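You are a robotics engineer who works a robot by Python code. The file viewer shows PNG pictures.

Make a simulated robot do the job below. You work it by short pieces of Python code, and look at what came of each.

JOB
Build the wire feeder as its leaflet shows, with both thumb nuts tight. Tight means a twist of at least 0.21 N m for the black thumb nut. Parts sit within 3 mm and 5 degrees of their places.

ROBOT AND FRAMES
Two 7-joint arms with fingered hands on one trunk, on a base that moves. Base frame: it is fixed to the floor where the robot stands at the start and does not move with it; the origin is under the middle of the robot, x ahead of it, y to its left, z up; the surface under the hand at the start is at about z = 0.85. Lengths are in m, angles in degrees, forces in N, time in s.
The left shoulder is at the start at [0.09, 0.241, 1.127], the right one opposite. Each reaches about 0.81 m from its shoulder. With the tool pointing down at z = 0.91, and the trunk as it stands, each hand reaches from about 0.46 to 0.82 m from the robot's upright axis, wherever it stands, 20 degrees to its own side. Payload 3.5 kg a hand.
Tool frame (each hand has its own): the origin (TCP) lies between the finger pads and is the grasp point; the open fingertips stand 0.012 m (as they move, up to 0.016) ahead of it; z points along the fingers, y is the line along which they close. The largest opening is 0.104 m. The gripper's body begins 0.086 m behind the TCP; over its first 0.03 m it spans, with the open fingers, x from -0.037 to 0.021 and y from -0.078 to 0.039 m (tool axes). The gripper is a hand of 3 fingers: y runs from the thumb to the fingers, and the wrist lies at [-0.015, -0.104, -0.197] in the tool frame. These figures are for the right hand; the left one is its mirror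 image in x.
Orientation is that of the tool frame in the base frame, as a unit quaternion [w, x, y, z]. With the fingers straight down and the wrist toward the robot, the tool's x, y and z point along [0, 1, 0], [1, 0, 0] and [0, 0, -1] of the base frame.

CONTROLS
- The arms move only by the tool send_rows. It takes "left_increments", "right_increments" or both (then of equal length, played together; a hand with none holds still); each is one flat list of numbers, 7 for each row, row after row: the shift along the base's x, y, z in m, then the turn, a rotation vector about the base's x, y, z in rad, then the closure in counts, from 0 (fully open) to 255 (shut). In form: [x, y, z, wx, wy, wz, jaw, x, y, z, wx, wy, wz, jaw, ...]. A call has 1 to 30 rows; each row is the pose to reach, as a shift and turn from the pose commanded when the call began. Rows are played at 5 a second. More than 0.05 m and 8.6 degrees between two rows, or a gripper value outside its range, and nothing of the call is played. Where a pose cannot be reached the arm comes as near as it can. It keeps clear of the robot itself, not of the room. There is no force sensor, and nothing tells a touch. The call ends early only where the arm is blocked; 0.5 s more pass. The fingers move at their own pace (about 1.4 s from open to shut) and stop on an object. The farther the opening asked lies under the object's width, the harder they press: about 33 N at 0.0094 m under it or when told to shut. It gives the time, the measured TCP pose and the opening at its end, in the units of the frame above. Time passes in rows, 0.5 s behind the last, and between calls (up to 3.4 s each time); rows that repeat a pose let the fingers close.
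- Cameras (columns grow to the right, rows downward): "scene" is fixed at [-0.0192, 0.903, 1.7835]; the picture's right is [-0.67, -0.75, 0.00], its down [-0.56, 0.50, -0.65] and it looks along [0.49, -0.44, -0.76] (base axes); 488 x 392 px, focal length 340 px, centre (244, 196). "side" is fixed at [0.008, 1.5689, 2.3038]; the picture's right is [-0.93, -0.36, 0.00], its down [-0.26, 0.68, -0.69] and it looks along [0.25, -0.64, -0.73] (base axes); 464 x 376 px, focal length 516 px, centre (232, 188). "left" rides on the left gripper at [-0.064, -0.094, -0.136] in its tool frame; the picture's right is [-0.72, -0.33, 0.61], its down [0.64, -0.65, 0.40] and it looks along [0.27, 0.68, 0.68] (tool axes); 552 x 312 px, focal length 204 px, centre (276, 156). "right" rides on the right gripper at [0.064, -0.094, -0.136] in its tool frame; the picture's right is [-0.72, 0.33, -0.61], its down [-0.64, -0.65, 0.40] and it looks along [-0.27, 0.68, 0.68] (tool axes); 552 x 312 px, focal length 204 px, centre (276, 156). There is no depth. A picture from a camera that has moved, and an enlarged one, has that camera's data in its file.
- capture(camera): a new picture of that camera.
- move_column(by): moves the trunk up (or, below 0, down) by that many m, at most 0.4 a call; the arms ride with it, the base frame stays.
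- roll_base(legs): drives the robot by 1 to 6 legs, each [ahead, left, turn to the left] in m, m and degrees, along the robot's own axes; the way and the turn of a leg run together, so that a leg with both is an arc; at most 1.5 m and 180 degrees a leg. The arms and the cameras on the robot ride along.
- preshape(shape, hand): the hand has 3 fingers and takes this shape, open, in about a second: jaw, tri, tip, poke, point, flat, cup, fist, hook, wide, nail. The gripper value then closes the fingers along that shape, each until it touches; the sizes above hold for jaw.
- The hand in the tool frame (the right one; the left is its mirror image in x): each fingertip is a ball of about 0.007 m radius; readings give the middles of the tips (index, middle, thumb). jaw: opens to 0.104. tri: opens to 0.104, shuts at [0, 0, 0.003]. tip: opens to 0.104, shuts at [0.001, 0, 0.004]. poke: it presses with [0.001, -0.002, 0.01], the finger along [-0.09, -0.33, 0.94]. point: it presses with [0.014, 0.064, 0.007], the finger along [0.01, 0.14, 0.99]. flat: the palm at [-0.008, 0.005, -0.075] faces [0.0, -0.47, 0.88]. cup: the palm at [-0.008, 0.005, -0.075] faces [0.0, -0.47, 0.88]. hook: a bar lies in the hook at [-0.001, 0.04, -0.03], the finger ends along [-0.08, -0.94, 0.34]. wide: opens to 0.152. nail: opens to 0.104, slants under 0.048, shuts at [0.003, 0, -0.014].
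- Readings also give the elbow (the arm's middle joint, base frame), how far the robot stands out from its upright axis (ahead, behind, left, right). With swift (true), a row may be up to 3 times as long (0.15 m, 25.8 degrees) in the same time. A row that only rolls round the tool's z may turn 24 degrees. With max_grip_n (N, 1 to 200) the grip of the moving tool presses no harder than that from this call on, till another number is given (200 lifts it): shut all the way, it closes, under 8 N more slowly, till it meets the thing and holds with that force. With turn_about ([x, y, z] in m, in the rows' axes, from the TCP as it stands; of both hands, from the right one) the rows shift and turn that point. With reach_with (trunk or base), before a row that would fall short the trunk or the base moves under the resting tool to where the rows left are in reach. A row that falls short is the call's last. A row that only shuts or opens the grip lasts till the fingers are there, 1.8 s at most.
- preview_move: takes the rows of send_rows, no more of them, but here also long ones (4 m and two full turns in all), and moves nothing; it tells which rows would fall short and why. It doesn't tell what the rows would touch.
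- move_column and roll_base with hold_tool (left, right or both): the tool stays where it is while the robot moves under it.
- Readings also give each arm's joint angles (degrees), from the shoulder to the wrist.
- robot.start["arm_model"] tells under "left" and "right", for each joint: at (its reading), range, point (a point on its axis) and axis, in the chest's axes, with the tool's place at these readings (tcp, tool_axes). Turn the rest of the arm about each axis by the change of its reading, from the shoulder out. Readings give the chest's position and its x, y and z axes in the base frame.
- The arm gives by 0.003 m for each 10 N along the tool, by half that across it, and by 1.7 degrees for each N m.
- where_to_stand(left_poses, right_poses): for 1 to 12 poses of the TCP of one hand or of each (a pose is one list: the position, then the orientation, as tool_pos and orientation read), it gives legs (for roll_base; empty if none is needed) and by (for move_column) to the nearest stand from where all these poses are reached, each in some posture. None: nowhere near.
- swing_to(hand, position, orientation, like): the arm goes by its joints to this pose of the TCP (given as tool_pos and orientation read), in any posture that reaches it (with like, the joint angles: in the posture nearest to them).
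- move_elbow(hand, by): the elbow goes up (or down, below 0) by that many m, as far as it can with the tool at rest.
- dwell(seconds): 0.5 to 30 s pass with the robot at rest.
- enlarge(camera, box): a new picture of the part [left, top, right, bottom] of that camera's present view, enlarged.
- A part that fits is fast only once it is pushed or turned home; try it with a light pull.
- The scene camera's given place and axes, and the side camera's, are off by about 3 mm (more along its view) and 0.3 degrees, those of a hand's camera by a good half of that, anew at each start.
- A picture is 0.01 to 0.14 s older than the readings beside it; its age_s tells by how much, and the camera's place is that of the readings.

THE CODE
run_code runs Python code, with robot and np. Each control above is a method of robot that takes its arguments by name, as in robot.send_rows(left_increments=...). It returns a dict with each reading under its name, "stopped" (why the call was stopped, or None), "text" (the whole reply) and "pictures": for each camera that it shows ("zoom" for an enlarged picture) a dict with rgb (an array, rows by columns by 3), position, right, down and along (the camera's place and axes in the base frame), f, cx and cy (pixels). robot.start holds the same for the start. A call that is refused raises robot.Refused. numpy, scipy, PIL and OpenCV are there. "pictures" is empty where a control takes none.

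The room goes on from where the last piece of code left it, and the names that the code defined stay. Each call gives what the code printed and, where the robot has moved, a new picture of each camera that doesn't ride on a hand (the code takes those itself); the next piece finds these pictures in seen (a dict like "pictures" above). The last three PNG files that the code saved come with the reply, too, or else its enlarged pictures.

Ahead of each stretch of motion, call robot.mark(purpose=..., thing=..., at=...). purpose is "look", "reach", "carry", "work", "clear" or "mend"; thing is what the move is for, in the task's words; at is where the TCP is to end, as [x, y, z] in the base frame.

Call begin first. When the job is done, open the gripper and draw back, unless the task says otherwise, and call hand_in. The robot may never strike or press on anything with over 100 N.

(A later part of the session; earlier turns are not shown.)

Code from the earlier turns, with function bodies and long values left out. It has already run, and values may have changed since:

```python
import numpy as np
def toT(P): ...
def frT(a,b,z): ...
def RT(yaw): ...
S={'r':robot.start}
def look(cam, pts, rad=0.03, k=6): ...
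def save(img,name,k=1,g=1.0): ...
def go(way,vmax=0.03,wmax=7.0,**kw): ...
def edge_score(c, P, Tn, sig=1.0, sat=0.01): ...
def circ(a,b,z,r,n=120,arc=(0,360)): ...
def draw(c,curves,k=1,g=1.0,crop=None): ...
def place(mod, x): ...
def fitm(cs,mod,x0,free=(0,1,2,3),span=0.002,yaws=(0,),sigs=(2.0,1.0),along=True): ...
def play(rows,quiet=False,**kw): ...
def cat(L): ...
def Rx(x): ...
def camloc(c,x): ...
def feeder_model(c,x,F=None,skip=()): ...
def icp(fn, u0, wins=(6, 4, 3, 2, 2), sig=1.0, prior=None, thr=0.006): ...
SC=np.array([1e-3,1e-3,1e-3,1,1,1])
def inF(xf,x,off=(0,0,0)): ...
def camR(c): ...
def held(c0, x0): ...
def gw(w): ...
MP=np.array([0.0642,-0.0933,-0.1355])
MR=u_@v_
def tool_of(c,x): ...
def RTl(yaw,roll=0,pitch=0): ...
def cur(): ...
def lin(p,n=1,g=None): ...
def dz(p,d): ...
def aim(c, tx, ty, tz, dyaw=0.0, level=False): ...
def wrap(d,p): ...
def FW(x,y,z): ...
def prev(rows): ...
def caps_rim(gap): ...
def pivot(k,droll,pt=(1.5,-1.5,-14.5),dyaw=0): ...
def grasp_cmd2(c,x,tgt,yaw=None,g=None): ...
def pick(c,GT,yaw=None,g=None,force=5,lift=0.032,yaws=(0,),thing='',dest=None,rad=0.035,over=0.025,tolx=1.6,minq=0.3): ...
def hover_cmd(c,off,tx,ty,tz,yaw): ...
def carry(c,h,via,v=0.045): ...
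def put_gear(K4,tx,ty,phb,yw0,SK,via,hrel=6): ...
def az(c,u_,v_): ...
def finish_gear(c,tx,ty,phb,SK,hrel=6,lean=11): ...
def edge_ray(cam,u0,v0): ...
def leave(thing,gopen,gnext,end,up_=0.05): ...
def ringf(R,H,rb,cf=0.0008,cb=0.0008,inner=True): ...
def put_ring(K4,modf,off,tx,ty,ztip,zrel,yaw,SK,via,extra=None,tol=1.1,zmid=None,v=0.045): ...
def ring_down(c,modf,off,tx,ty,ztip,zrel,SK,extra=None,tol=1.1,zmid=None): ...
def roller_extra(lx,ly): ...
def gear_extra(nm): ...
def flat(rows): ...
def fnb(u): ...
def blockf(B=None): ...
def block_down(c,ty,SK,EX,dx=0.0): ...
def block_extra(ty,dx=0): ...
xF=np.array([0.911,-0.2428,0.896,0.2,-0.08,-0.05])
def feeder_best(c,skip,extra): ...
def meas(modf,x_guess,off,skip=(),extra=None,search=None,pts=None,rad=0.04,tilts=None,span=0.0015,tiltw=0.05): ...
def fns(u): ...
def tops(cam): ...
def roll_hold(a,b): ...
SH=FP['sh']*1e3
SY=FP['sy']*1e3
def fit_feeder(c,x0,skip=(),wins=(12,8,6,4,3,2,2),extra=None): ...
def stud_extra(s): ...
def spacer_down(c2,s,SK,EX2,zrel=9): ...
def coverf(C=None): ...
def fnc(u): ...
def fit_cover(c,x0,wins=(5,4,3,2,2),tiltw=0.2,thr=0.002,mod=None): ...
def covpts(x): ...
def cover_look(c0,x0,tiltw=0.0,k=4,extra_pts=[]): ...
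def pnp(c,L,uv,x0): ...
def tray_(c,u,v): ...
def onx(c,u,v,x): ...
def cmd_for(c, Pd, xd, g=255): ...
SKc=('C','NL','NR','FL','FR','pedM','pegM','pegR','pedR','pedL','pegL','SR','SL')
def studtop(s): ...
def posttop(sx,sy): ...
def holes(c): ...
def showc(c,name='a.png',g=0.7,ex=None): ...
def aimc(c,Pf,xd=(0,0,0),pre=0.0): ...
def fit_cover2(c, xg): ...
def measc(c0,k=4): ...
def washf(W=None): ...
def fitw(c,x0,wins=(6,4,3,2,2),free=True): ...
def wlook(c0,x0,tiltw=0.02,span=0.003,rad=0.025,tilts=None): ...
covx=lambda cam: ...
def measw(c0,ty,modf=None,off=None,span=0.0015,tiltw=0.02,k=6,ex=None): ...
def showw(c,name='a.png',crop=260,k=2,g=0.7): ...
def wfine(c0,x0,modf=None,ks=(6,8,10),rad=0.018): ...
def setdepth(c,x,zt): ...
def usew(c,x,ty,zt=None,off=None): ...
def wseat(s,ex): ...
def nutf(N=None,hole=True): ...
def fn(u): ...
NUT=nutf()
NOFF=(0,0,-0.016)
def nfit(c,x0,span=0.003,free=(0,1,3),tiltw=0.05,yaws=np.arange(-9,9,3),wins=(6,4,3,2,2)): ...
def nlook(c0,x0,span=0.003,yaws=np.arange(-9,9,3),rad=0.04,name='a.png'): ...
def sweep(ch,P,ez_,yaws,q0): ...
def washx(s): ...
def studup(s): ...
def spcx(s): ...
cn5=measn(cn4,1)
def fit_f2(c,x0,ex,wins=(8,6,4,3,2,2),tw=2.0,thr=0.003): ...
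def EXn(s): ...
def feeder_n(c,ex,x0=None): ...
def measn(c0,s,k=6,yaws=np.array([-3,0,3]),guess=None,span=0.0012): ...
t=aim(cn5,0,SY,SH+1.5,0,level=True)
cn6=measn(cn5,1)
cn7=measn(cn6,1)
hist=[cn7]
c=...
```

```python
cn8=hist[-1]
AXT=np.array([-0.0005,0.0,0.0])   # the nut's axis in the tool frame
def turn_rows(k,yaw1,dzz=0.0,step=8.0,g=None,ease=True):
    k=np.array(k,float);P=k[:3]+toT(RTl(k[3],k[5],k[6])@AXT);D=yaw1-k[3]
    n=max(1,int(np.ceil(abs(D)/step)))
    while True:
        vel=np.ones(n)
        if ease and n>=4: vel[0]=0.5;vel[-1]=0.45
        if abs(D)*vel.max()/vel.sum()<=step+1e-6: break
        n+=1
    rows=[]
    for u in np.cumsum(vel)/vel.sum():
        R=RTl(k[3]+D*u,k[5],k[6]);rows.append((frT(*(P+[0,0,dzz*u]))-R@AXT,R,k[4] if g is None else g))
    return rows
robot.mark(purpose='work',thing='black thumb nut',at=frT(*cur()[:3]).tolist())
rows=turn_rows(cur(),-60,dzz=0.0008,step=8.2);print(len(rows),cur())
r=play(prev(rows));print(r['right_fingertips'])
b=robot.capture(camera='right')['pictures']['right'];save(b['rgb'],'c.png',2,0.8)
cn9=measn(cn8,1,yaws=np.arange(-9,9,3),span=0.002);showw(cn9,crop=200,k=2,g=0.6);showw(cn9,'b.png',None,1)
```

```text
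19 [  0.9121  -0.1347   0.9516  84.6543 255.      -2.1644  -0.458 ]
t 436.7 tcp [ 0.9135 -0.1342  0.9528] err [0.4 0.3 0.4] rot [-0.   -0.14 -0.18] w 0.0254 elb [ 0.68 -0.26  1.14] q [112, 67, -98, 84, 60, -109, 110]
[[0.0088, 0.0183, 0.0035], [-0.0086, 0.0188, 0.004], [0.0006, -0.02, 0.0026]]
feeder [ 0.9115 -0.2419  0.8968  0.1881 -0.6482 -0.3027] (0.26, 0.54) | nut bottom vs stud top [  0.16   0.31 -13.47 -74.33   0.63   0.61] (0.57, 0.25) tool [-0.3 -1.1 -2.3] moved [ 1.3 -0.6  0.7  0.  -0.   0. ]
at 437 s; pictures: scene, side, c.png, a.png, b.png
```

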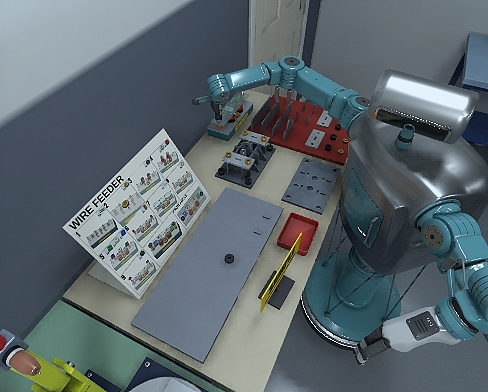

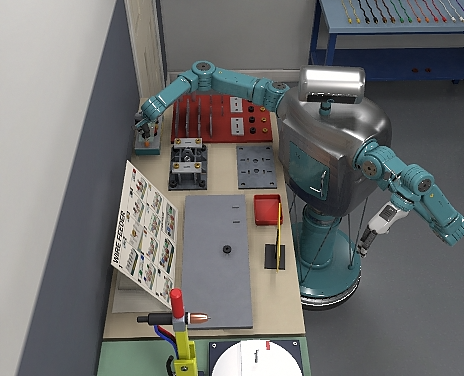

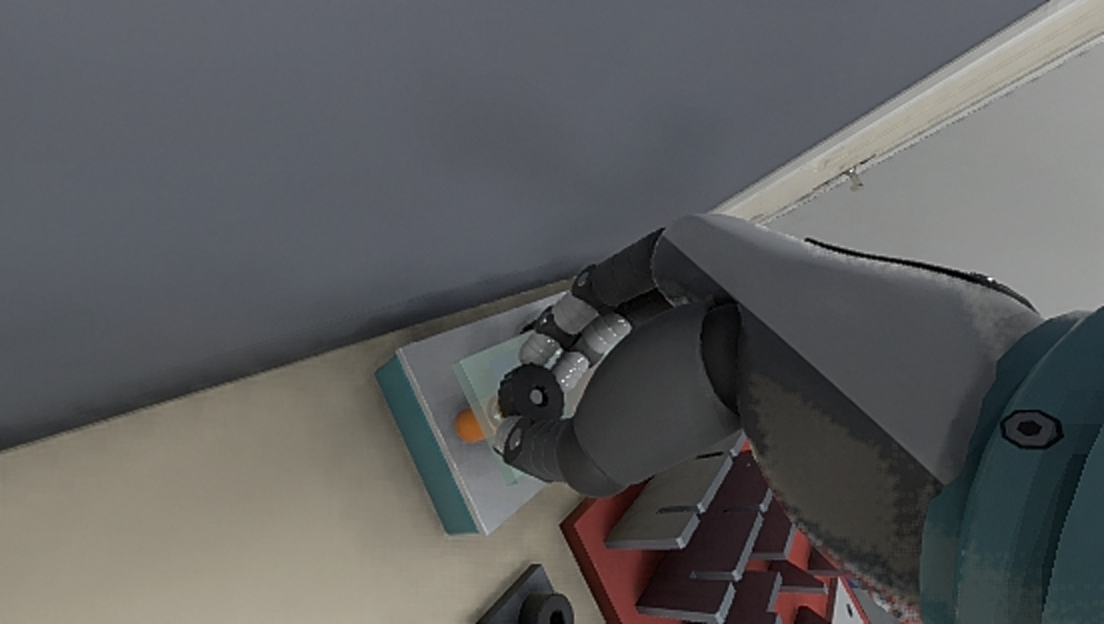

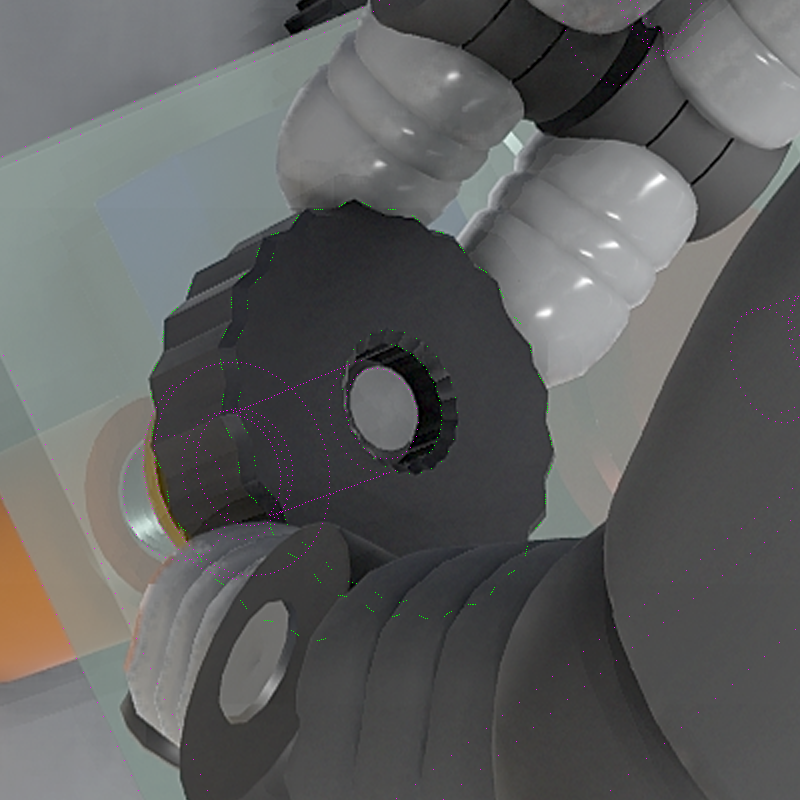

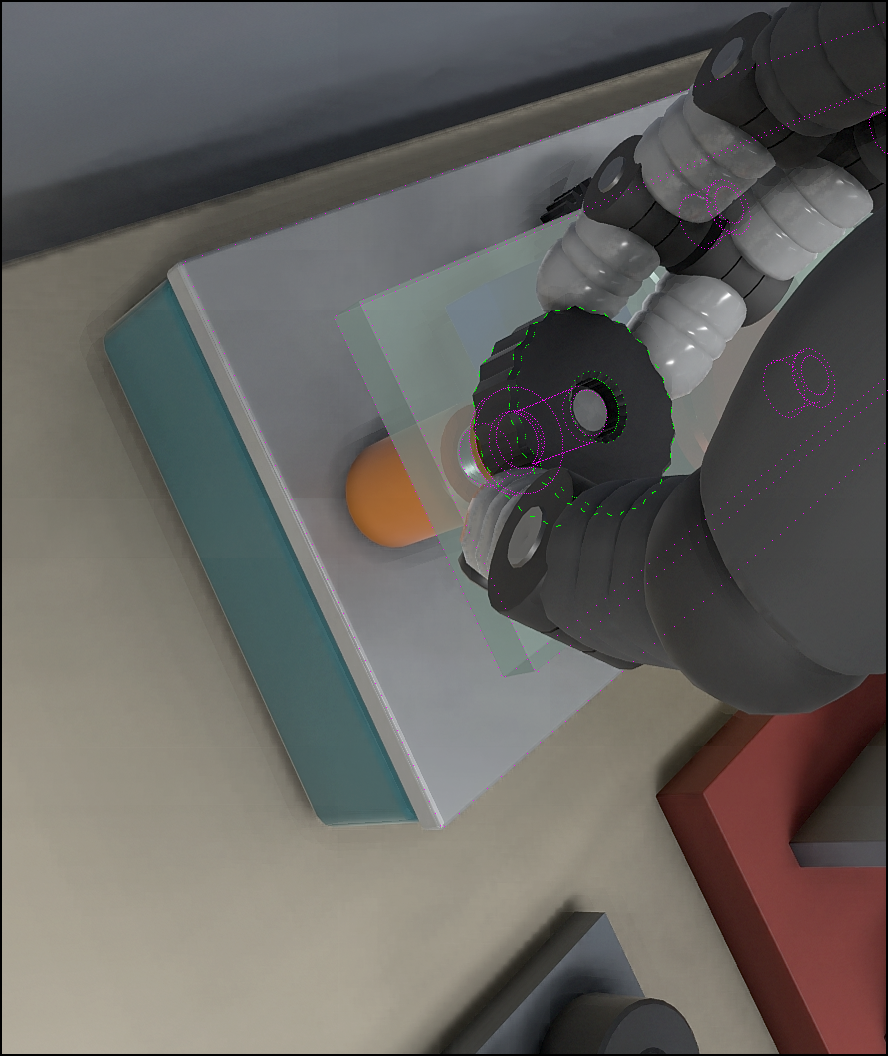

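```python
def tipdepth(c,x):
    # depth of the stud's tip under the nut's top, mm
    best=None
    for d in np.arange(-1.5,5,0.1):
        P,T=place(circ(0,0,-d/1e3,0.00322,60),x);s=float(np.squeeze(edge_score(c,P,T,1.0)))
        if best is None or s>best[0]:best=(s,d)
    m=circ(0,0,-best[1]/1e3,0.00322,60);cam=camloc(c,x);sd=np.array([-cam[1],cam[0],0]);sd/=np.linalg.norm(sd)
    v,ql=icp(lambda v:[(c,*place((m[0]+np.array([0,0,-v[0]/1e3])+sd*v[1]/1e3,m[1]),x))],np.zeros(2),(3,2,2),prior=lambda v:v*0.05,thr=0.01)
    return round(best[1]+v[0],2),ql[0]
def nstate(s,x0=None,name=None):
    tc=toT(np.array(S['r']['right_tool_pos']));c=look('right',[tc],0.028,k=8)
    if x0 is None:
        P=toT(c['position'])+camR(c)@MR.T@(np.array([-0.0007,-0.0015,-0.0018])-MP);x0=np.r_[P,0,0,0]
    x,ql=nfit(c,x0,span=0.003,free=(0,1,2,3),tiltw=0.1)
    d=tipdepth(c,x);Rct=MR@camR(c).T@Rx(x);ph=np.degrees(np.arctan2(Rct[0,0],Rct[1,0]))
    c.update(xg=x,modf=NUT,depth=d[0],ph=ph%18,qg=ql)
    print('nut',np.round(x,4),ql,'tool',np.round(tool_of(c,x),1),'phase world %.1f in hand %.1f'%(x[3]%18,ph%18),'tip depth',d)
    if name: save(draw(c,[place(NUT(camloc(c,x)),x)[0],place(circ(0,0,-d[0]/1e3,0.00322,60),x)[0]],2,0.6),name)
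    return c
print(tipdepth(cn8,cn8['xg']),tipdepth(cn9,cn9['xg']))
s0=nstate(1,name='b.png')
GO=gw(0.040)
def regrip(yaw1,dzz,force=10,dxy=(0,0),step=18):
    k=cur();k0=k.copy();k0[4]=GO
    k1=k0.copy();k1[5:]=0;k1[2]+=dzz;k1[:2]+=dxy
    rows=[(frT(*k0[:3]),RTl(k0[3],k0[5],k0[6]),GO)]
    if np.abs(k1-k0).max()>1e-6:
        k1[3]+=np.sign(yaw1-k[3])*4;rows.append((frT(*k1[:3]),RT(k1[3]),GO))
    D=yaw1-k1[3];n=int(np.ceil(abs(D)/step))+1;vel=np.ones(n);vel[0]=0.65;vel[-1]=0.35
    for u in np.cumsum(vel)/vel.sum(): rows.append((frT(*k1[:3]),RT(k1[3]+D*u),GO))
    rows.append((frT(*k1[:3]),RT(yaw1),GO));rows.append((frT(*k1[:3]),RT(yaw1),255))
    return play(prev(rows),max_grip_n=force)
r=regrip(85,-0.0002,dxy=(-0.0005,0.0003));print(r['right_fingertips'])
s1=nstate(1,name='a.png')
```

```text
(np.float64(2.39), 0.4) (np.float64(1.68), 0.37)
nut [ 0.9112 -0.1324  0.9543 -2.2158 -0.0397  0.3993] (0.58, 0.25) tool [-0.3 -1.1 -2.3] phase world 15.8 in hand 3.9 tip depth (np.float64(1.56), 0.32)
t 441.7 tcp [ 0.912  -0.1351  0.952 ] err [-0.6 -0.9 -0.2] rot [ 0.39  0.14 -0.26] w 0.0254 elb [ 0.65 -0.31  1.13] q [108, 78, -92, 60, 123, -78, -66]
[[0.009, 0.0168, 0.0029], [-0.0086, 0.0165, 0.0047], [-0.0004, -0.0218, 0.003]]
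nut [ 0.9131 -0.1368  0.9543 -2.3162  0.0472 -0.1936] (0.67, 0.24) tool [-0.5 -2.7 -3.1] phase world 15.7 in hand 3.1 tip depth (np.float64(2.2), 0.43)
at 442 s; pictures: scene, side, b.png, a.png
```

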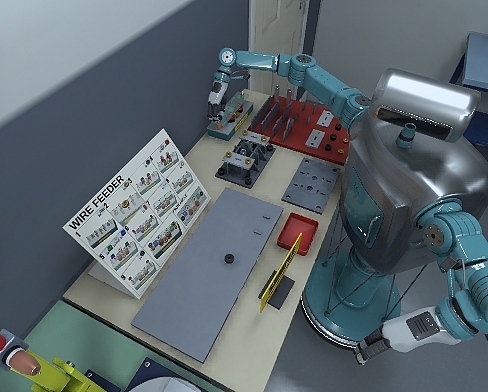

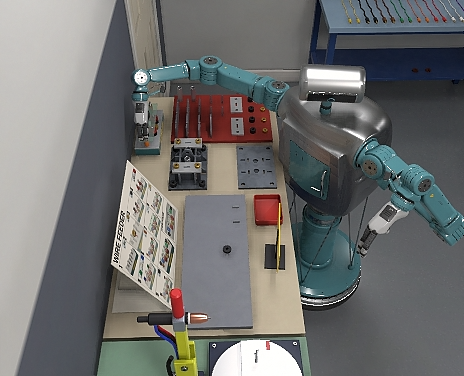

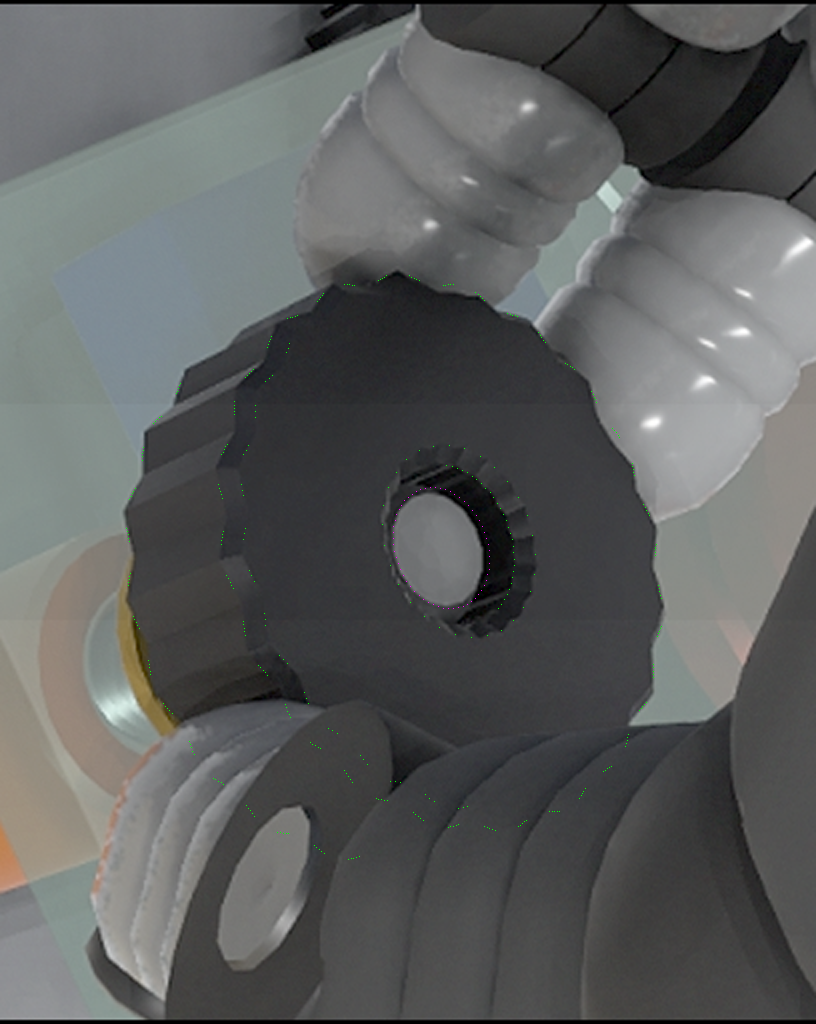

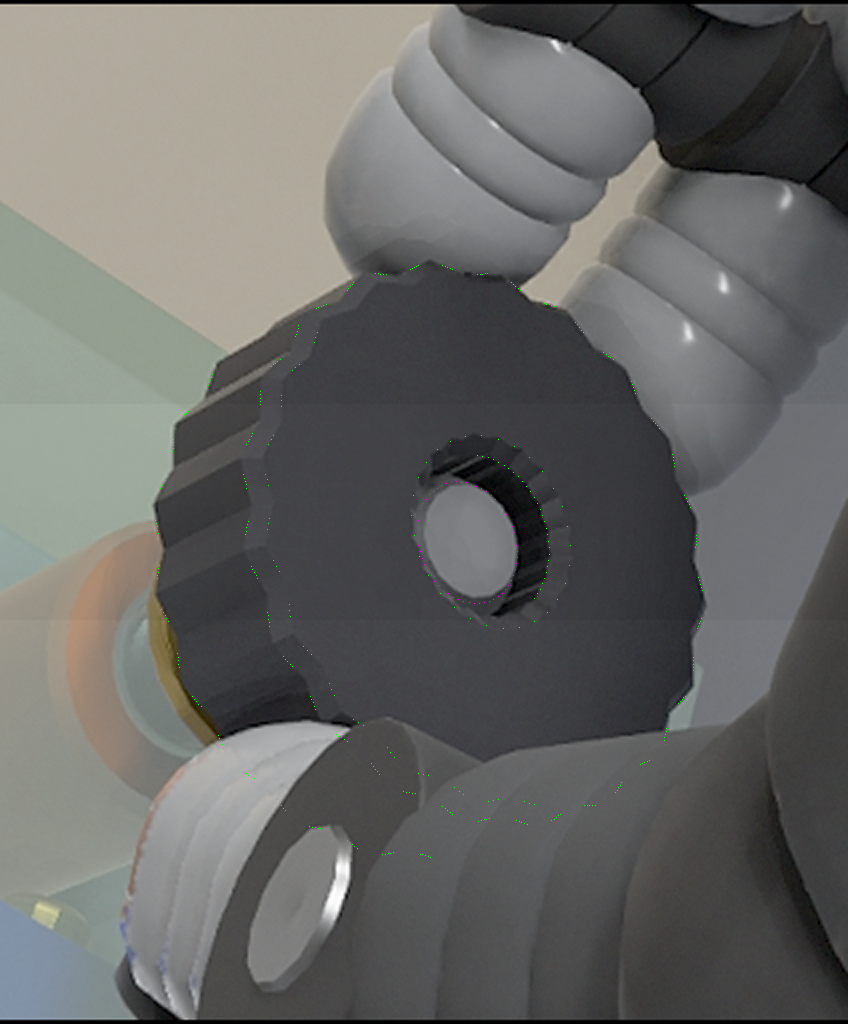

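```python
def tipdepth(c,x):
    best=None;cam=camloc(c,x);sd=np.array([-cam[1],cam[0],0]);sd/=np.linalg.norm(sd)
    for d in np.arange(-1.8,4,0.1):
        for o in (-0.2,0,0.2):
            m=circ(0,0,-d/1e3,0.00290,60);s=float(np.squeeze(edge_score(c,*place((m[0]+sd*o/1e3,m[1]),x),1.0)))
            if best is None or s>best[0]:best=(s,d,o)
    def fn(v):
        m=circ(0,0,-(best[1]+v[0])/1e3,0.0029+v[2]/1e3,60);return [(c,*place((m[0]+sd*(best[2]+v[1])/1e3,m[1]),x))]
    v,ql=icp(fn,np.zeros(3),(3,2,2),prior=lambda v:v*np.array([0.05,0.05,2]),thr=0.01)
    return round(float(best[1]+v[0]),2),ql[0],round(float(2.9+v[2]),2)
print([tipdepth(c_,c_['xg']) for c_ in (cn8,cn9,s0,s1)])
def stroke(yaw1,step=12,dzz=0.0):
    k=cur();D=yaw1-k[3];n=int(np.ceil(abs(D)/step))+1;vel=np.ones(n)
    if n>=4: vel[0]=0.55;vel[-1]=0.45
    rows=[(frT(k[0],k[1],k[2]+dzz*u),RT(k[3]+D*u),255) for u in np.cumsum(vel)/vel.sum()]
    r=play(prev(rows));print(r['right_fingertips']);return r
stroke(-60);s2=nstate(1,name='a.png')
```

```text
[(2.38, 0.98, 3.0), (1.86, 1.0, 3.0), (1.87, 1.0, 3.0), (1.86, 0.95, 2.98)]
t 444.9 tcp [ 0.9135 -0.1357  0.9515] err [ 1.  -1.4 -0.7] rot [ 0.27 -0.67 -0.3 ] w 0.0232 elb [ 0.67 -0.27  1.14] q [112, 69, -98, 87, 59, -108, 112]
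[[0.0091, 0.0175, 0.0042], [-0.0094, 0.0166, 0.0042], [-0.0001, -0.0211, 0.0024]]
nut [ 0.9119 -0.1325  0.9549 -4.1845 -0.1596  0.162 ] (0.63, 0.24) tool [-0.7 -2.  -2.6] phase world 13.8 in hand 2.0 tip depth (1.37, 1.0, 3.0)
at 445 s; pictures: scene, side, a.png
```

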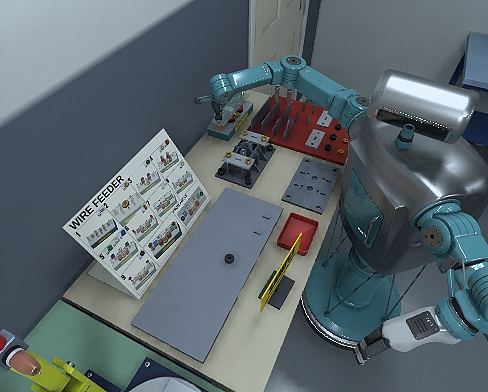

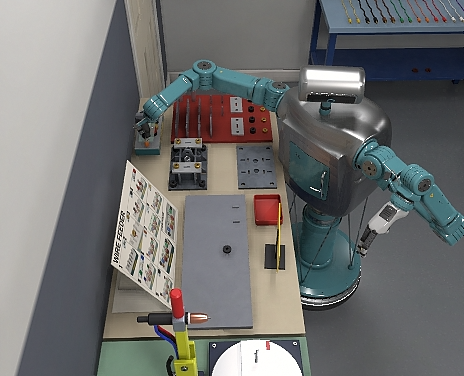

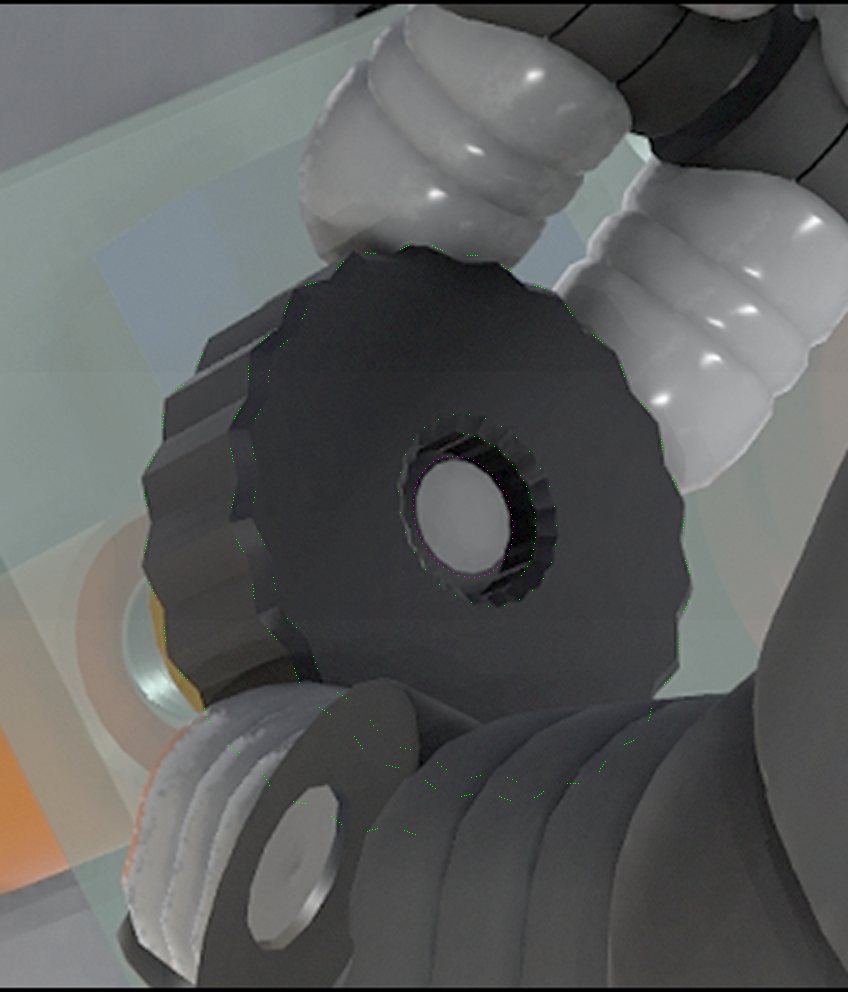

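```python
last=s2
for i in range(2):
    r=regrip(85,-0.0005 if i else 0.0);a_=nstate(1)
    assert abs(a_['depth']-last['depth'])<0.15
    stroke(-60);b_=nstate(1,name='a.png');last=b_
    slip=wrap(b_['ph']-a_['ph'],18);print('sank',round(a_['depth']-b_['depth'],2),'slip',round(slip,1))
    if a_['depth']-b_['depth']<0.44 or abs(slip)>4: break
```

```text
t 450.0 tcp [ 0.9119 -0.1338  0.9522] err [-0.6  0.4  0. ] rot [ 0.33  0.39 -0.26] w 0.0226 elb [ 0.65 -0.32  1.13] q [107, 78, -91, 60, 123, -78, -65]
nut [ 0.9131 -0.1361  0.9545 -4.2431  0.1673 -0.1693] (0.57, 0.25) tool [-1.4 -2.6 -2.8] phase world 13.8 in hand 1.0 tip depth (1.36, 0.95, 3.0)
t 453.2 tcp [ 0.9143 -0.135   0.951 ] err [ 1.8 -0.8 -1.2] rot [ 0.05 -0.8  -0.55] w 0.0223 elb [ 0.68 -0.27  1.13] q [109, 69, -94, 87, 58, -109, 112]
[[0.0093, 0.0158, 0.0038], [-0.0094, 0.0166, 0.0042], [-0.0005, -0.0204, 0.0025]]
nut [ 0.911  -0.1326  0.9544 -2.2866 -0.0681  0.2244] (0.61, 0.25) tool [-1.4 -2.3 -2.2] phase world 15.7 in hand 4.3 tip depth (0.84, 1.0, 3.0)
sank 0.52 slip 3.2
t 457.9 tcp [ 0.9118 -0.1352  0.9514] err [-0.8 -1.  -0.3] rot [ 0.17  0.2  -0.49] w 0.0226 elb [ 0.65 -0.31  1.13] q [103, 78, -86, 60, 121, -78, -65]
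nut [ 0.9127 -0.1366  0.9534 -2.3036  0.0728 -0.1195] (0.6, 0.24) tool [-1.5 -2.  -2.4] phase world 15.7 in hand 3.1 tip depth (0.87, 0.97, 2.99)
t 461.1 tcp [ 0.913  -0.1357  0.9513] err [ 0.4 -1.5 -0.4] rot [-0.06 -0.81 -0.55] w 0.0226 elb [ 0.67 -0.27  1.13] q [108, 69, -93, 87, 58, -109, 112]
[[0.0093, 0.0174, 0.0045], [-0.0083, 0.0177, 0.0037], [0.0015, -0.0201, 0.0028]]
nut [ 0.9108 -0.132   0.9537 -0.6019 -0.1074  0.0421] (0.62, 0.24) tool [-0.3 -1.7 -2.2] phase world 17.4 in hand 6.0 tip depth (0.36, 0.97, 3.01)
sank 0.51 slip 2.9
at 461 s; pictures: scene, side, a.png
```

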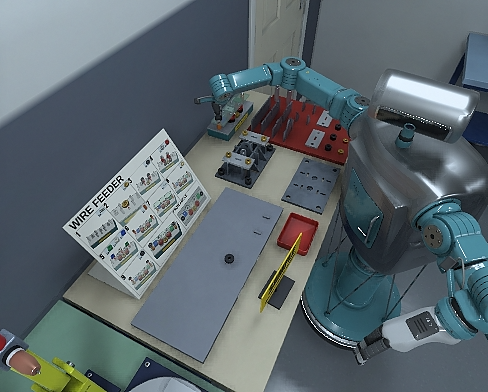

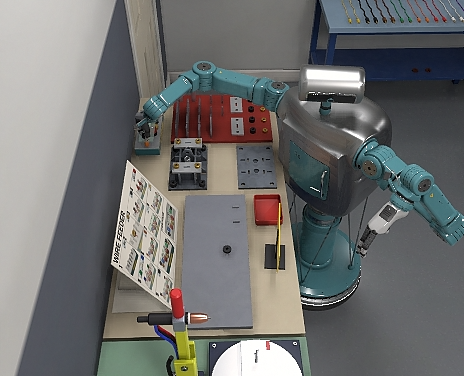

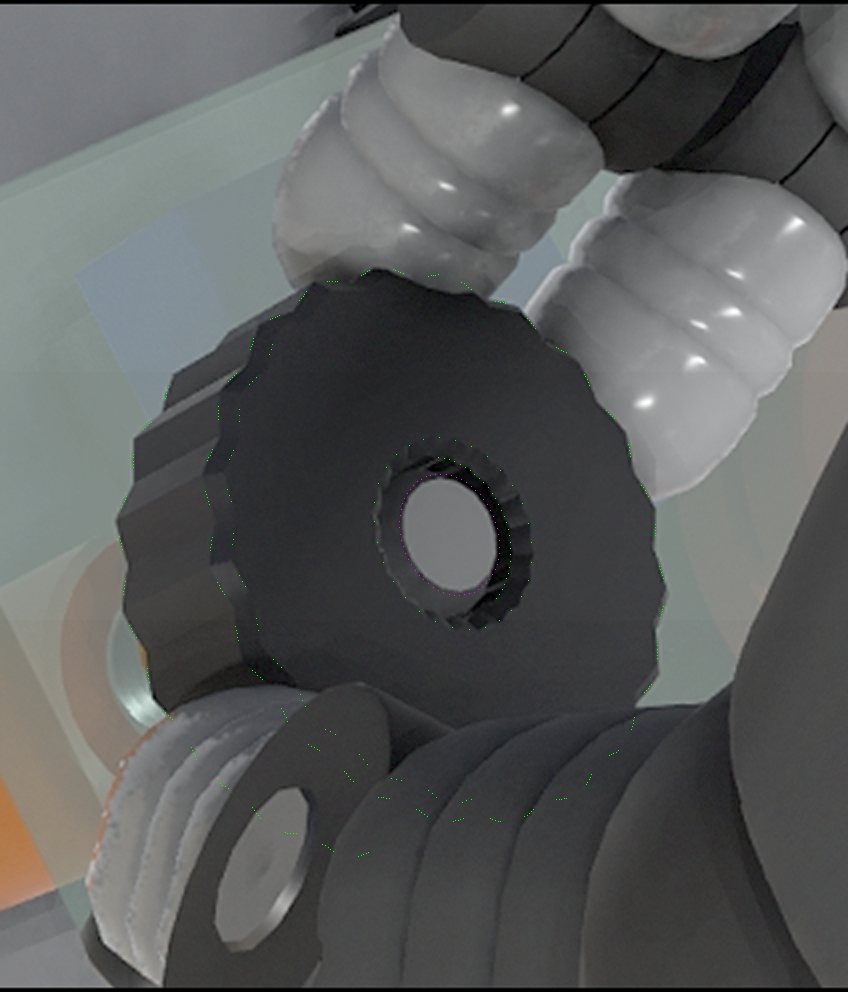

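```python
def run_parts(a_,ends):
    for y1 in ends:
        y0=cur()[3];stroke(y1);b_=nstate(1,name='a.png')
        slip=wrap(b_['ph']-a_['ph'],18);want=(y0-y1)/360*1.25;got=a_['depth']-b_['depth']
        print('   sank %.2f of %.2f, slip %.1f'%(got,want,slip));a_=b_
        if got<want-0.06 or abs(slip)>4.5: return b_,True
    return b_,False
r=regrip(85,-0.0005);a_=nstate(1)
last,hit=run_parts(a_,(36,-12,-60));print(hit)
```

```text
t 465.9 tcp [ 0.9114 -0.1346  0.9512] err [-1.2 -0.3  0. ] rot [ 0.53  0.23 -0.38] w 0.0223 elb [ 0.65 -0.32  1.13] q [104, 78, -87, 60, 122, -78, -66]
nut [ 0.9124 -0.1364  0.9537 -0.6503 -0.0758 -0.1389] (0.64, 0.25) tool [-0.8 -2.5 -2.7] phase world 17.3 in hand 4.6 tip depth (0.38, 0.98, 3.0)
t 467.5 tcp [ 0.9116 -0.1327  0.9511] err [-1.   1.5 -0.1] rot [ 0.25 -0.05 -0.45] w 0.0215 elb [ 0.61 -0.37  1.13] q [102, 91, -86, 92, 87, -58, 6]
[[0.0083, 0.0148, 0.0041], [-0.009, 0.0169, 0.0046], [-0.0003, -0.0208, 0.0032]]
nut [  0.9105  -0.1357   0.9528 -10.1427  -0.0204   0.0732] (0.65, 0.24) tool [-1.  -2.4 -2.6] phase world 7.9 in hand 8.1 tip depth (0.22, 0.9, 3.0)
   sank 0.16 of 0.17, slip 3.5
t 469.0 tcp [ 0.9138 -0.1342  0.9502] err [ 1.2 -0.  -1. ] rot [ 0.32 -0.35 -0.26] w 0.0215 elb [ 0.63 -0.34  1.12] q [99, 85, -83, 101, 56, -81, 70]
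[[0.0097, 0.0164, 0.0049], [-0.009, 0.0169, 0.0046], [-0.0002, -0.0198, 0.0029]]
nut [ 0.9102 -0.134   0.9529 -5.0299 -0.2823 -0.0489] (0.66, 0.25) tool [-0.8 -2.  -2.3] phase world 13.0 in hand 7.3 tip depth (0.01, 0.9, 2.99)
   sank 0.21 of 0.17, slip -0.9
t 470.3 tcp [ 0.9144 -0.1352  0.9505] err [ 1.8 -1.  -0.7] rot [ 0.03 -0.46 -0.3 ] w 0.0219 elb [ 0.67 -0.27  1.12] q [100, 68, -84, 86, 54, -110, 110]
[[0.0089, 0.0157, 0.0039], [-0.009, 0.0169, 0.0046], [-0.0002, -0.0198, 0.0029]]
nut [ 0.9111 -0.1326  0.9533  0.9359 -0.116   0.1297] (0.63, 0.25) tool [-0.7 -2.1 -2.4] phase world 0.9 in hand 7.4 tip depth (-0.11, 0.98, 3.0)
   sank 0.12 of 0.17, slip 0.1
False
at 470 s; pictures: scene, side, a.png
```

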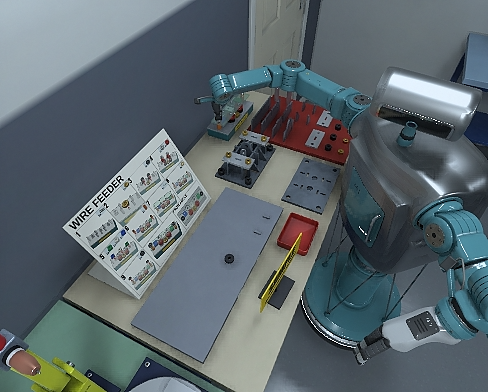

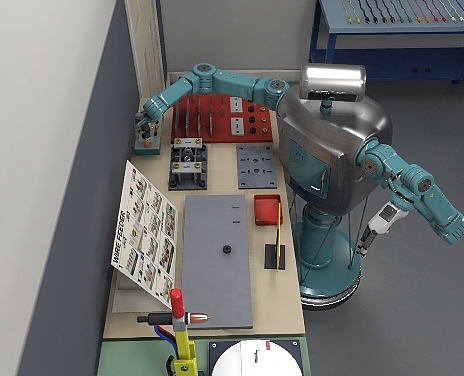

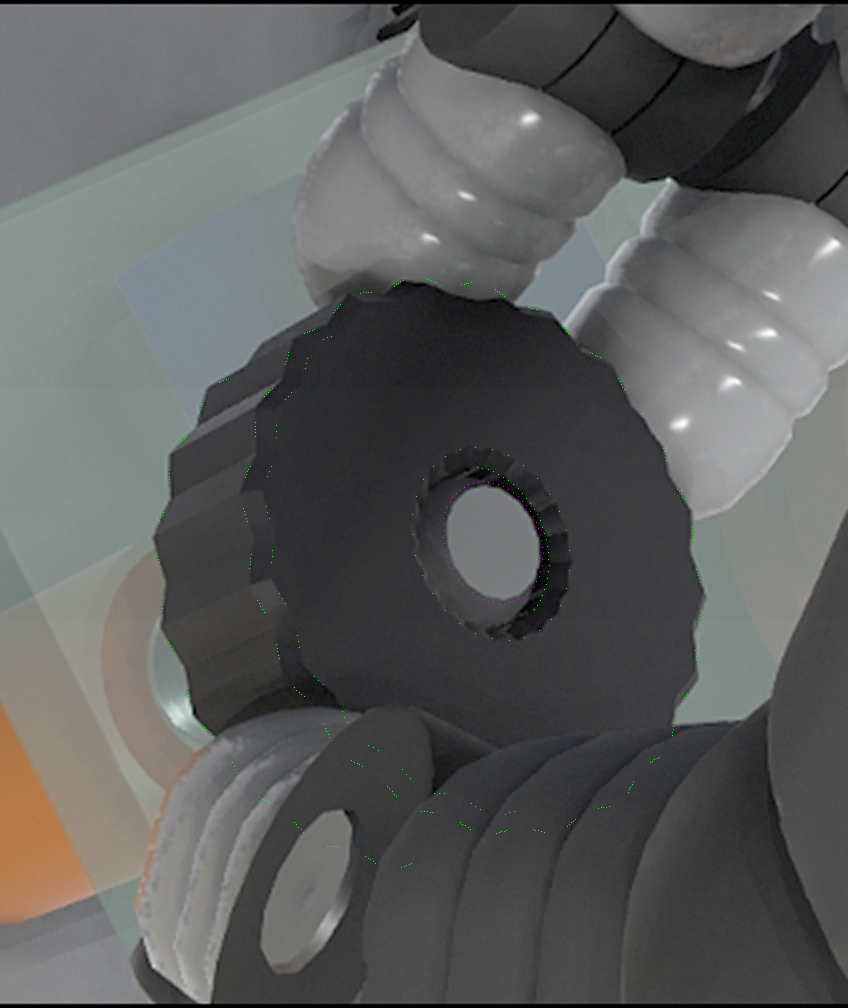

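```python
r=regrip(85,-0.0005);a_=nstate(1)
last,hit=run_parts(a_,(38,-10,-58));print(hit)
```

```text
t 475.1 tcp [ 0.9115 -0.1341  0.9508] err [-1.1  0.1  0.1] rot [ 0.3   0.28 -0.49] w 0.0211 elb [ 0.65 -0.32  1.13] q [102, 78, -85, 60, 121, -78, -65]
nut [ 0.9116 -0.1373  0.9524  1.0174 -0.1263 -0.084 ] (0.62, 0.25) tool [-1.4 -1.8 -2.8] phase world 1.0 in hand 6.4 tip depth (-0.13, 0.98, 3.0)
t 476.5 tcp [ 0.9131 -0.1352  0.952 ] err [ 0.5 -0.9  1.3] rot [ 0.32  0.04 -0.42] w 0.0207 elb [ 0.61 -0.37  1.12] q [100, 91, -84, 91, 89, -58, 3]
[[0.0089, 0.0157, 0.0039], [-0.0088, 0.0184, 0.004], [-0.0002, -0.0198, 0.0029]]
nut [ 0.9116 -0.1372  0.9528 -9.7452 -0.0158 -0.289 ] (0.63, 0.25) tool [-1.  -1.7 -2.5] phase world 8.3 in hand 6.7 tip depth (-0.3, 0.85, 2.99)
   sank 0.17 of 0.16, slip 0.3
t 478.0 tcp [ 0.9137 -0.1351  0.9521] err [ 1.1 -0.8  1.4] rot [ 0.16 -0.05 -0.38] w 0.0206 elb [ 0.63 -0.34  1.12] q [97, 85, -81, 101, 57, -80, 68]
[[0.0092, 0.0157, 0.0054], [-0.0088, 0.0184, 0.004], [-0.0002, -0.0198, 0.0029]]
nut [ 0.911  -0.1338  0.953  -3.7212 -0.1383  0.0151] (0.59, 0.24) tool [-1.  -1.5 -2.5] phase world 14.3 in hand 6.8 tip depth (-0.43, 0.95, 2.99)
   sank 0.13 of 0.17, slip 0.1
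t 479.4 tcp [ 0.9135 -0.1354  0.952 ] err [ 0.9 -1.2  1.3] rot [-0.2  -0.36 -0.4 ] w 0.0207 elb [ 0.67 -0.28  1.13] q [103, 69, -87, 88, 55, -109, 109]
[[0.0085, 0.0168, 0.0038], [-0.0088, 0.0184, 0.004], [-0.0002, -0.0198, 0.0029]]
nut [ 0.9102 -0.1333  0.9529  1.216  -0.0272  0.3981] (0.59, 0.24) tool [-0.4 -1.  -2.2] phase world 1.2 in hand 5.5 tip depth (-0.62, 0.97, 3.0)
   sank 0.19 of 0.17, slip -1.3
False
at 479 s; pictures: scene, side, a.png
```

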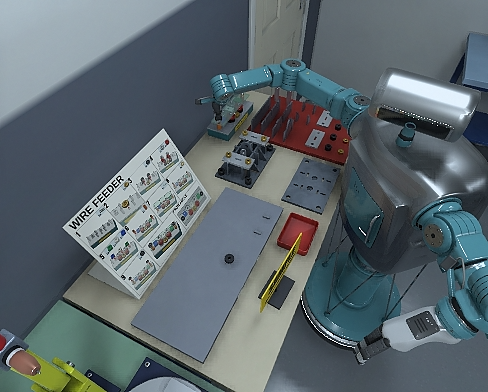

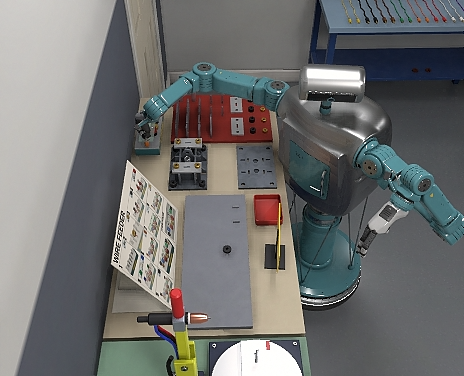

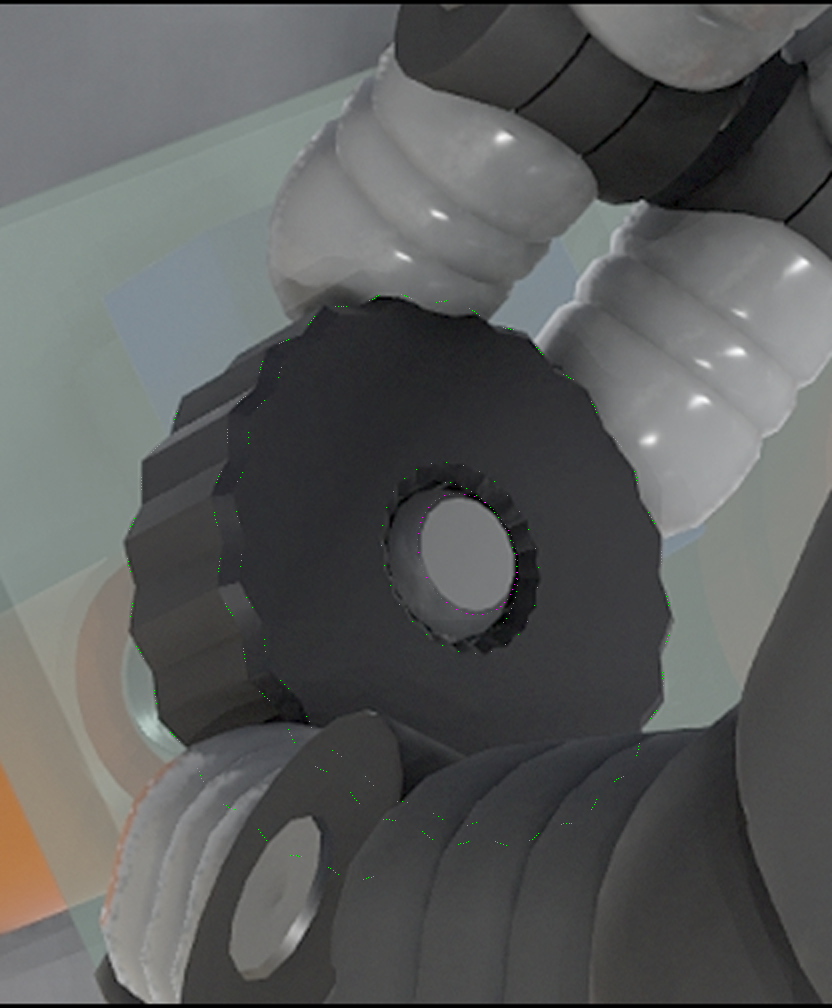

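```python
r=regrip(85,-0.0005,dxy=(-0.0003,0.0002));a_=nstate(1)
last,hit=run_parts(a_,(38,-10,-58));print(hit)
```

```text
t 484.4 tcp [ 0.9115 -0.1347  0.9496] err [-0.7 -0.7 -0.6] rot [ 0.    0.   -0.38] w 0.0234 elb [ 0.65 -0.32  1.13] q [103, 79, -86, 61, 121, -78, -65]
nut [ 0.9125 -0.1377  0.952   1.0523 -0.0689 -0.1773] (0.62, 0.25) tool [-1.3 -1.6 -3.1] phase world 1.1 in hand 6.4 tip depth (-0.61, 0.95, 2.99)
t 485.9 tcp [ 0.9105 -0.1338  0.949 ] err [-1.7  0.3 -1.2] rot [ 0.5  -0.09 -0.53] w 0.0227 elb [ 0.61 -0.37  1.12] q [101, 91, -84, 91, 89, -57, 3]
[[0.0085, 0.0168, 0.0038], [-0.0092, 0.0181, 0.0044], [0.0005, -0.0209, 0.0029]]
nut [ 0.9101 -0.1368  0.9516 -7.4759 -0.1101 -0.0558] (0.62, 0.25) tool [-1.6 -1.5 -2.8] phase world 10.5 in hand 8.8 tip depth (-0.75, 0.87, 2.98)
   sank 0.14 of 0.16, slip 2.5
t 487.5 tcp [ 0.9133 -0.1343  0.9509] err [ 1.1 -0.3  0.7] rot [ 0.22 -0.4  -0.38] w 0.0228 elb [ 0.63 -0.35  1.12] q [98, 85, -81, 102, 56, -80, 68]
[[0.0085, 0.0168, 0.0038], [-0.0081, 0.0179, 0.0049], [0.0005, -0.0209, 0.0029]]
nut [ 0.9096 -0.1336  0.9507 -0.0508 -0.212   0.1244] (0.58, 0.25) tool [-1.3 -1.3 -2.7] phase world 17.9 in hand 10.4 tip depth (-0.92, 0.88, 2.99)
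   sank 0.17 of 0.17, slip 1.6
t 488.9 tcp [ 0.914  -0.1343  0.9501] err [ 1.7 -0.3 -0.1] rot [ 0.14 -0.33 -0.5 ] w 0.0225 elb [ 0.67 -0.27  1.13] q [101, 69, -84, 87, 54, -109, 109]
[[0.0091, 0.0184, 0.0038], [-0.0092, 0.0179, 0.0034], [0.0005, -0.0209, 0.0029]]
nut [ 0.9113 -0.1323  0.9518  5.7702 -0.1925  0.0378] (0.59, 0.25) tool [-0.9 -1.  -2. ] phase world 5.8 in hand 10.2 tip depth (-1.1, 0.98, 2.99)
   sank 0.18 of 0.17, slip -0.2
False
at 489 s; pictures: scene, side, a.png
```

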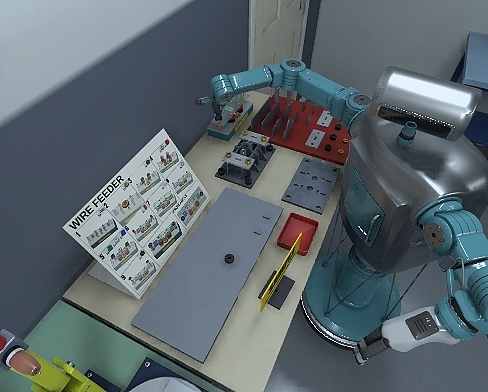

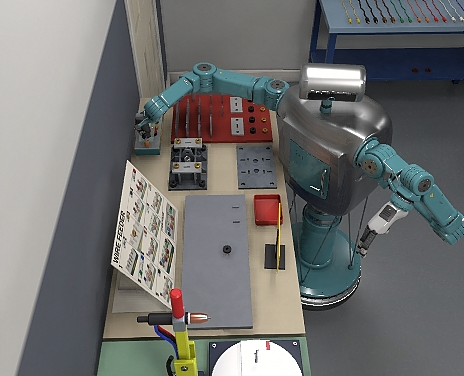

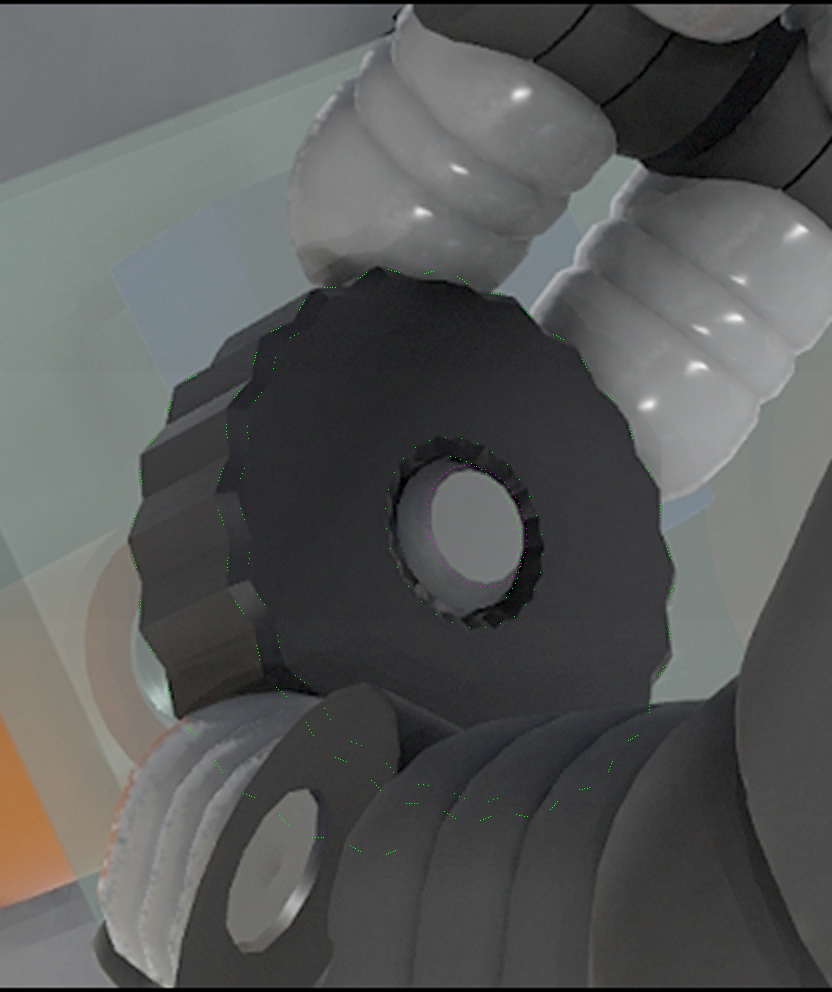

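```python
def tipdepth(c,x):
    best=None;cam=camloc(c,x);sd=np.array([-cam[1],cam[0],0]);sd/=np.linalg.norm(sd)
    for d in np.arange(-4.5,4,0.1):
        for o in (-0.2,0,0.2):
            m=circ(0,0,-d/1e3,0.0030,60);s=float(np.squeeze(edge_score(c,*place((m[0]+sd*o/1e3,m[1]),x),1.0)))
            if best is None or s>best[0]:best=(s,d,o)
    def fn(v):
        m=circ(0,0,-(best[1]+v[0])/1e3,0.003+v[2]/1e3,60);return [(c,*place((m[0]+sd*(best[2]+v[1])/1e3,m[1]),x))]
    v,ql=icp(fn,np.zeros(3),(3,2,2),prior=lambda v:v*np.array([0.05,0.05,2]),thr=0.01)
    return round(float(best[1]+v[0]),2),ql[0],round(float(3+v[2]),2)
r=regrip(85,-0.0004);a_=nstate(1)
last,hit=run_parts(a_,(38,-10,-58));print(hit)
```

```text
t 493.7 tcp [ 0.9117 -0.1333  0.9486] err [-0.6  0.7 -1.2] rot [ 0.5   0.11 -0.15] w 0.0221 elb [ 0.65 -0.32  1.13] q [99, 78, -82, 60, 120, -78, -65]
nut [ 0.9124 -0.137   0.9525  5.6139 -0.202  -0.2813] (0.59, 0.24) tool [-1.1 -2.8 -2.9] phase world 5.6 in hand 10.8 tip depth (-1.09, 0.97, 3.0)
t 495.1 tcp [ 0.9123 -0.133   0.9485] err [-0.   1.1 -1.3] rot [ 0.02 -0.16 -0.31] w 0.0217 elb [ 0.61 -0.37  1.12] q [97, 91, -81, 91, 88, -57, 3]
[[0.0082, 0.0155, 0.0045], [-0.0085, 0.0181, 0.0039], [-0.0007, -0.0213, 0.003]]
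nut [ 0.9104 -0.1356  0.951   0.2483 -0.2646 -0.1807] (0.56, 0.24) tool [-1.6 -2.2 -2.8] phase world 0.2 in hand 16.6 tip depth (-1.24, 0.87, 2.99)
   sank 0.15 of 0.16, slip 5.8
True
at 495 s; pictures: scene, side, a.png
```

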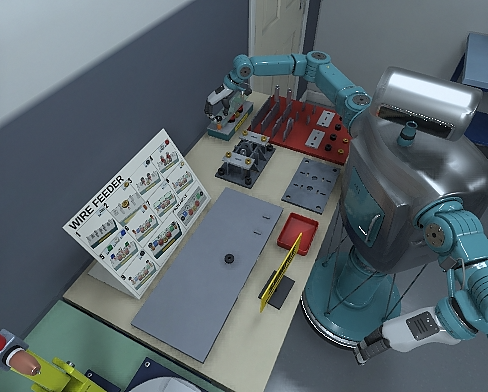

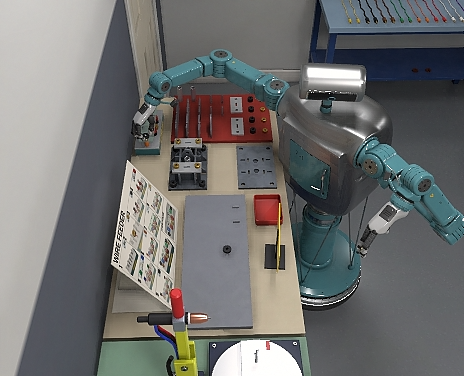

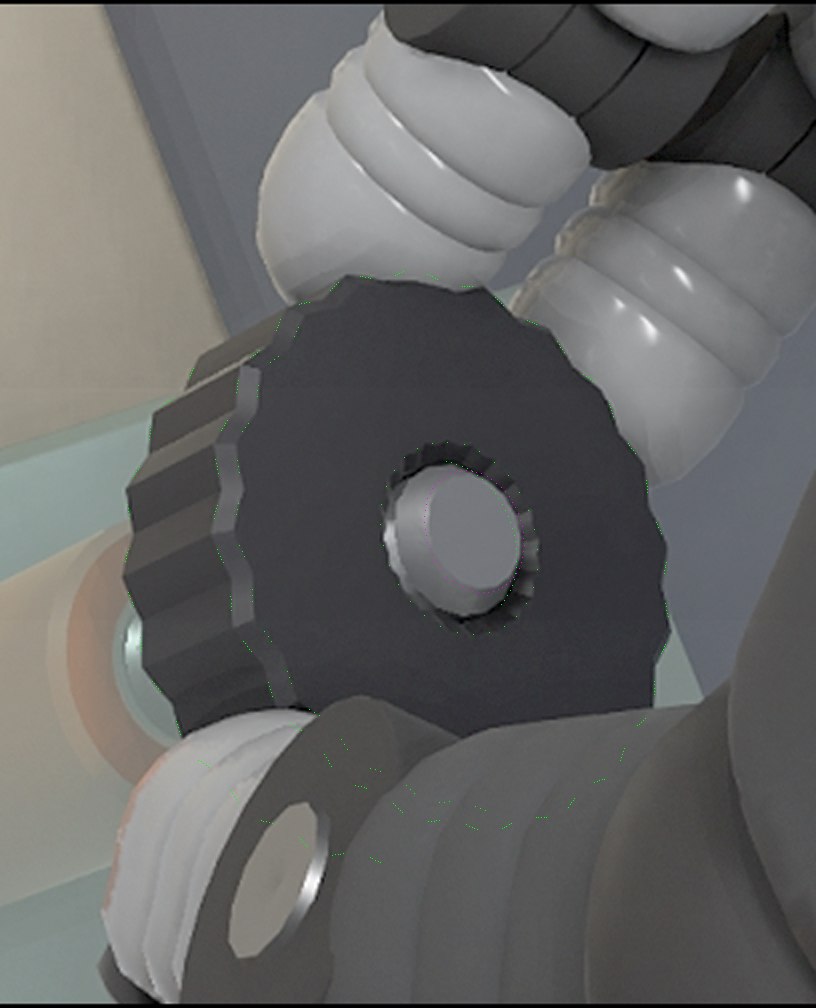

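```python
last,hit=run_parts(last,(8,));print(hit)
```

```text
t 496.3 tcp [ 0.9121 -0.1333  0.949 ] err [-0.2  0.7 -0.8] rot [ 0.35 -0.45 -0.24] w 0.0219 elb [ 0.61 -0.36  1.13] q [95, 89, -80, 100, 64, -67, 48]
[[0.0082, 0.0155, 0.0045], [-0.0079, 0.0181, 0.0037], [-0.0003, -0.0197, 0.0021]]
nut [ 0.9119 -0.1342  0.953   5.2317 -0.3697  0.0252] (0.56, 0.25) tool [-1.1 -1.7 -2.7] phase world 5.2 in hand 15.5 tip depth (-1.38, 0.73, 2.97)
   sank 0.14 of 0.10, slip -1.1
False
at 496 s; pictures: scene, side, a.png
```

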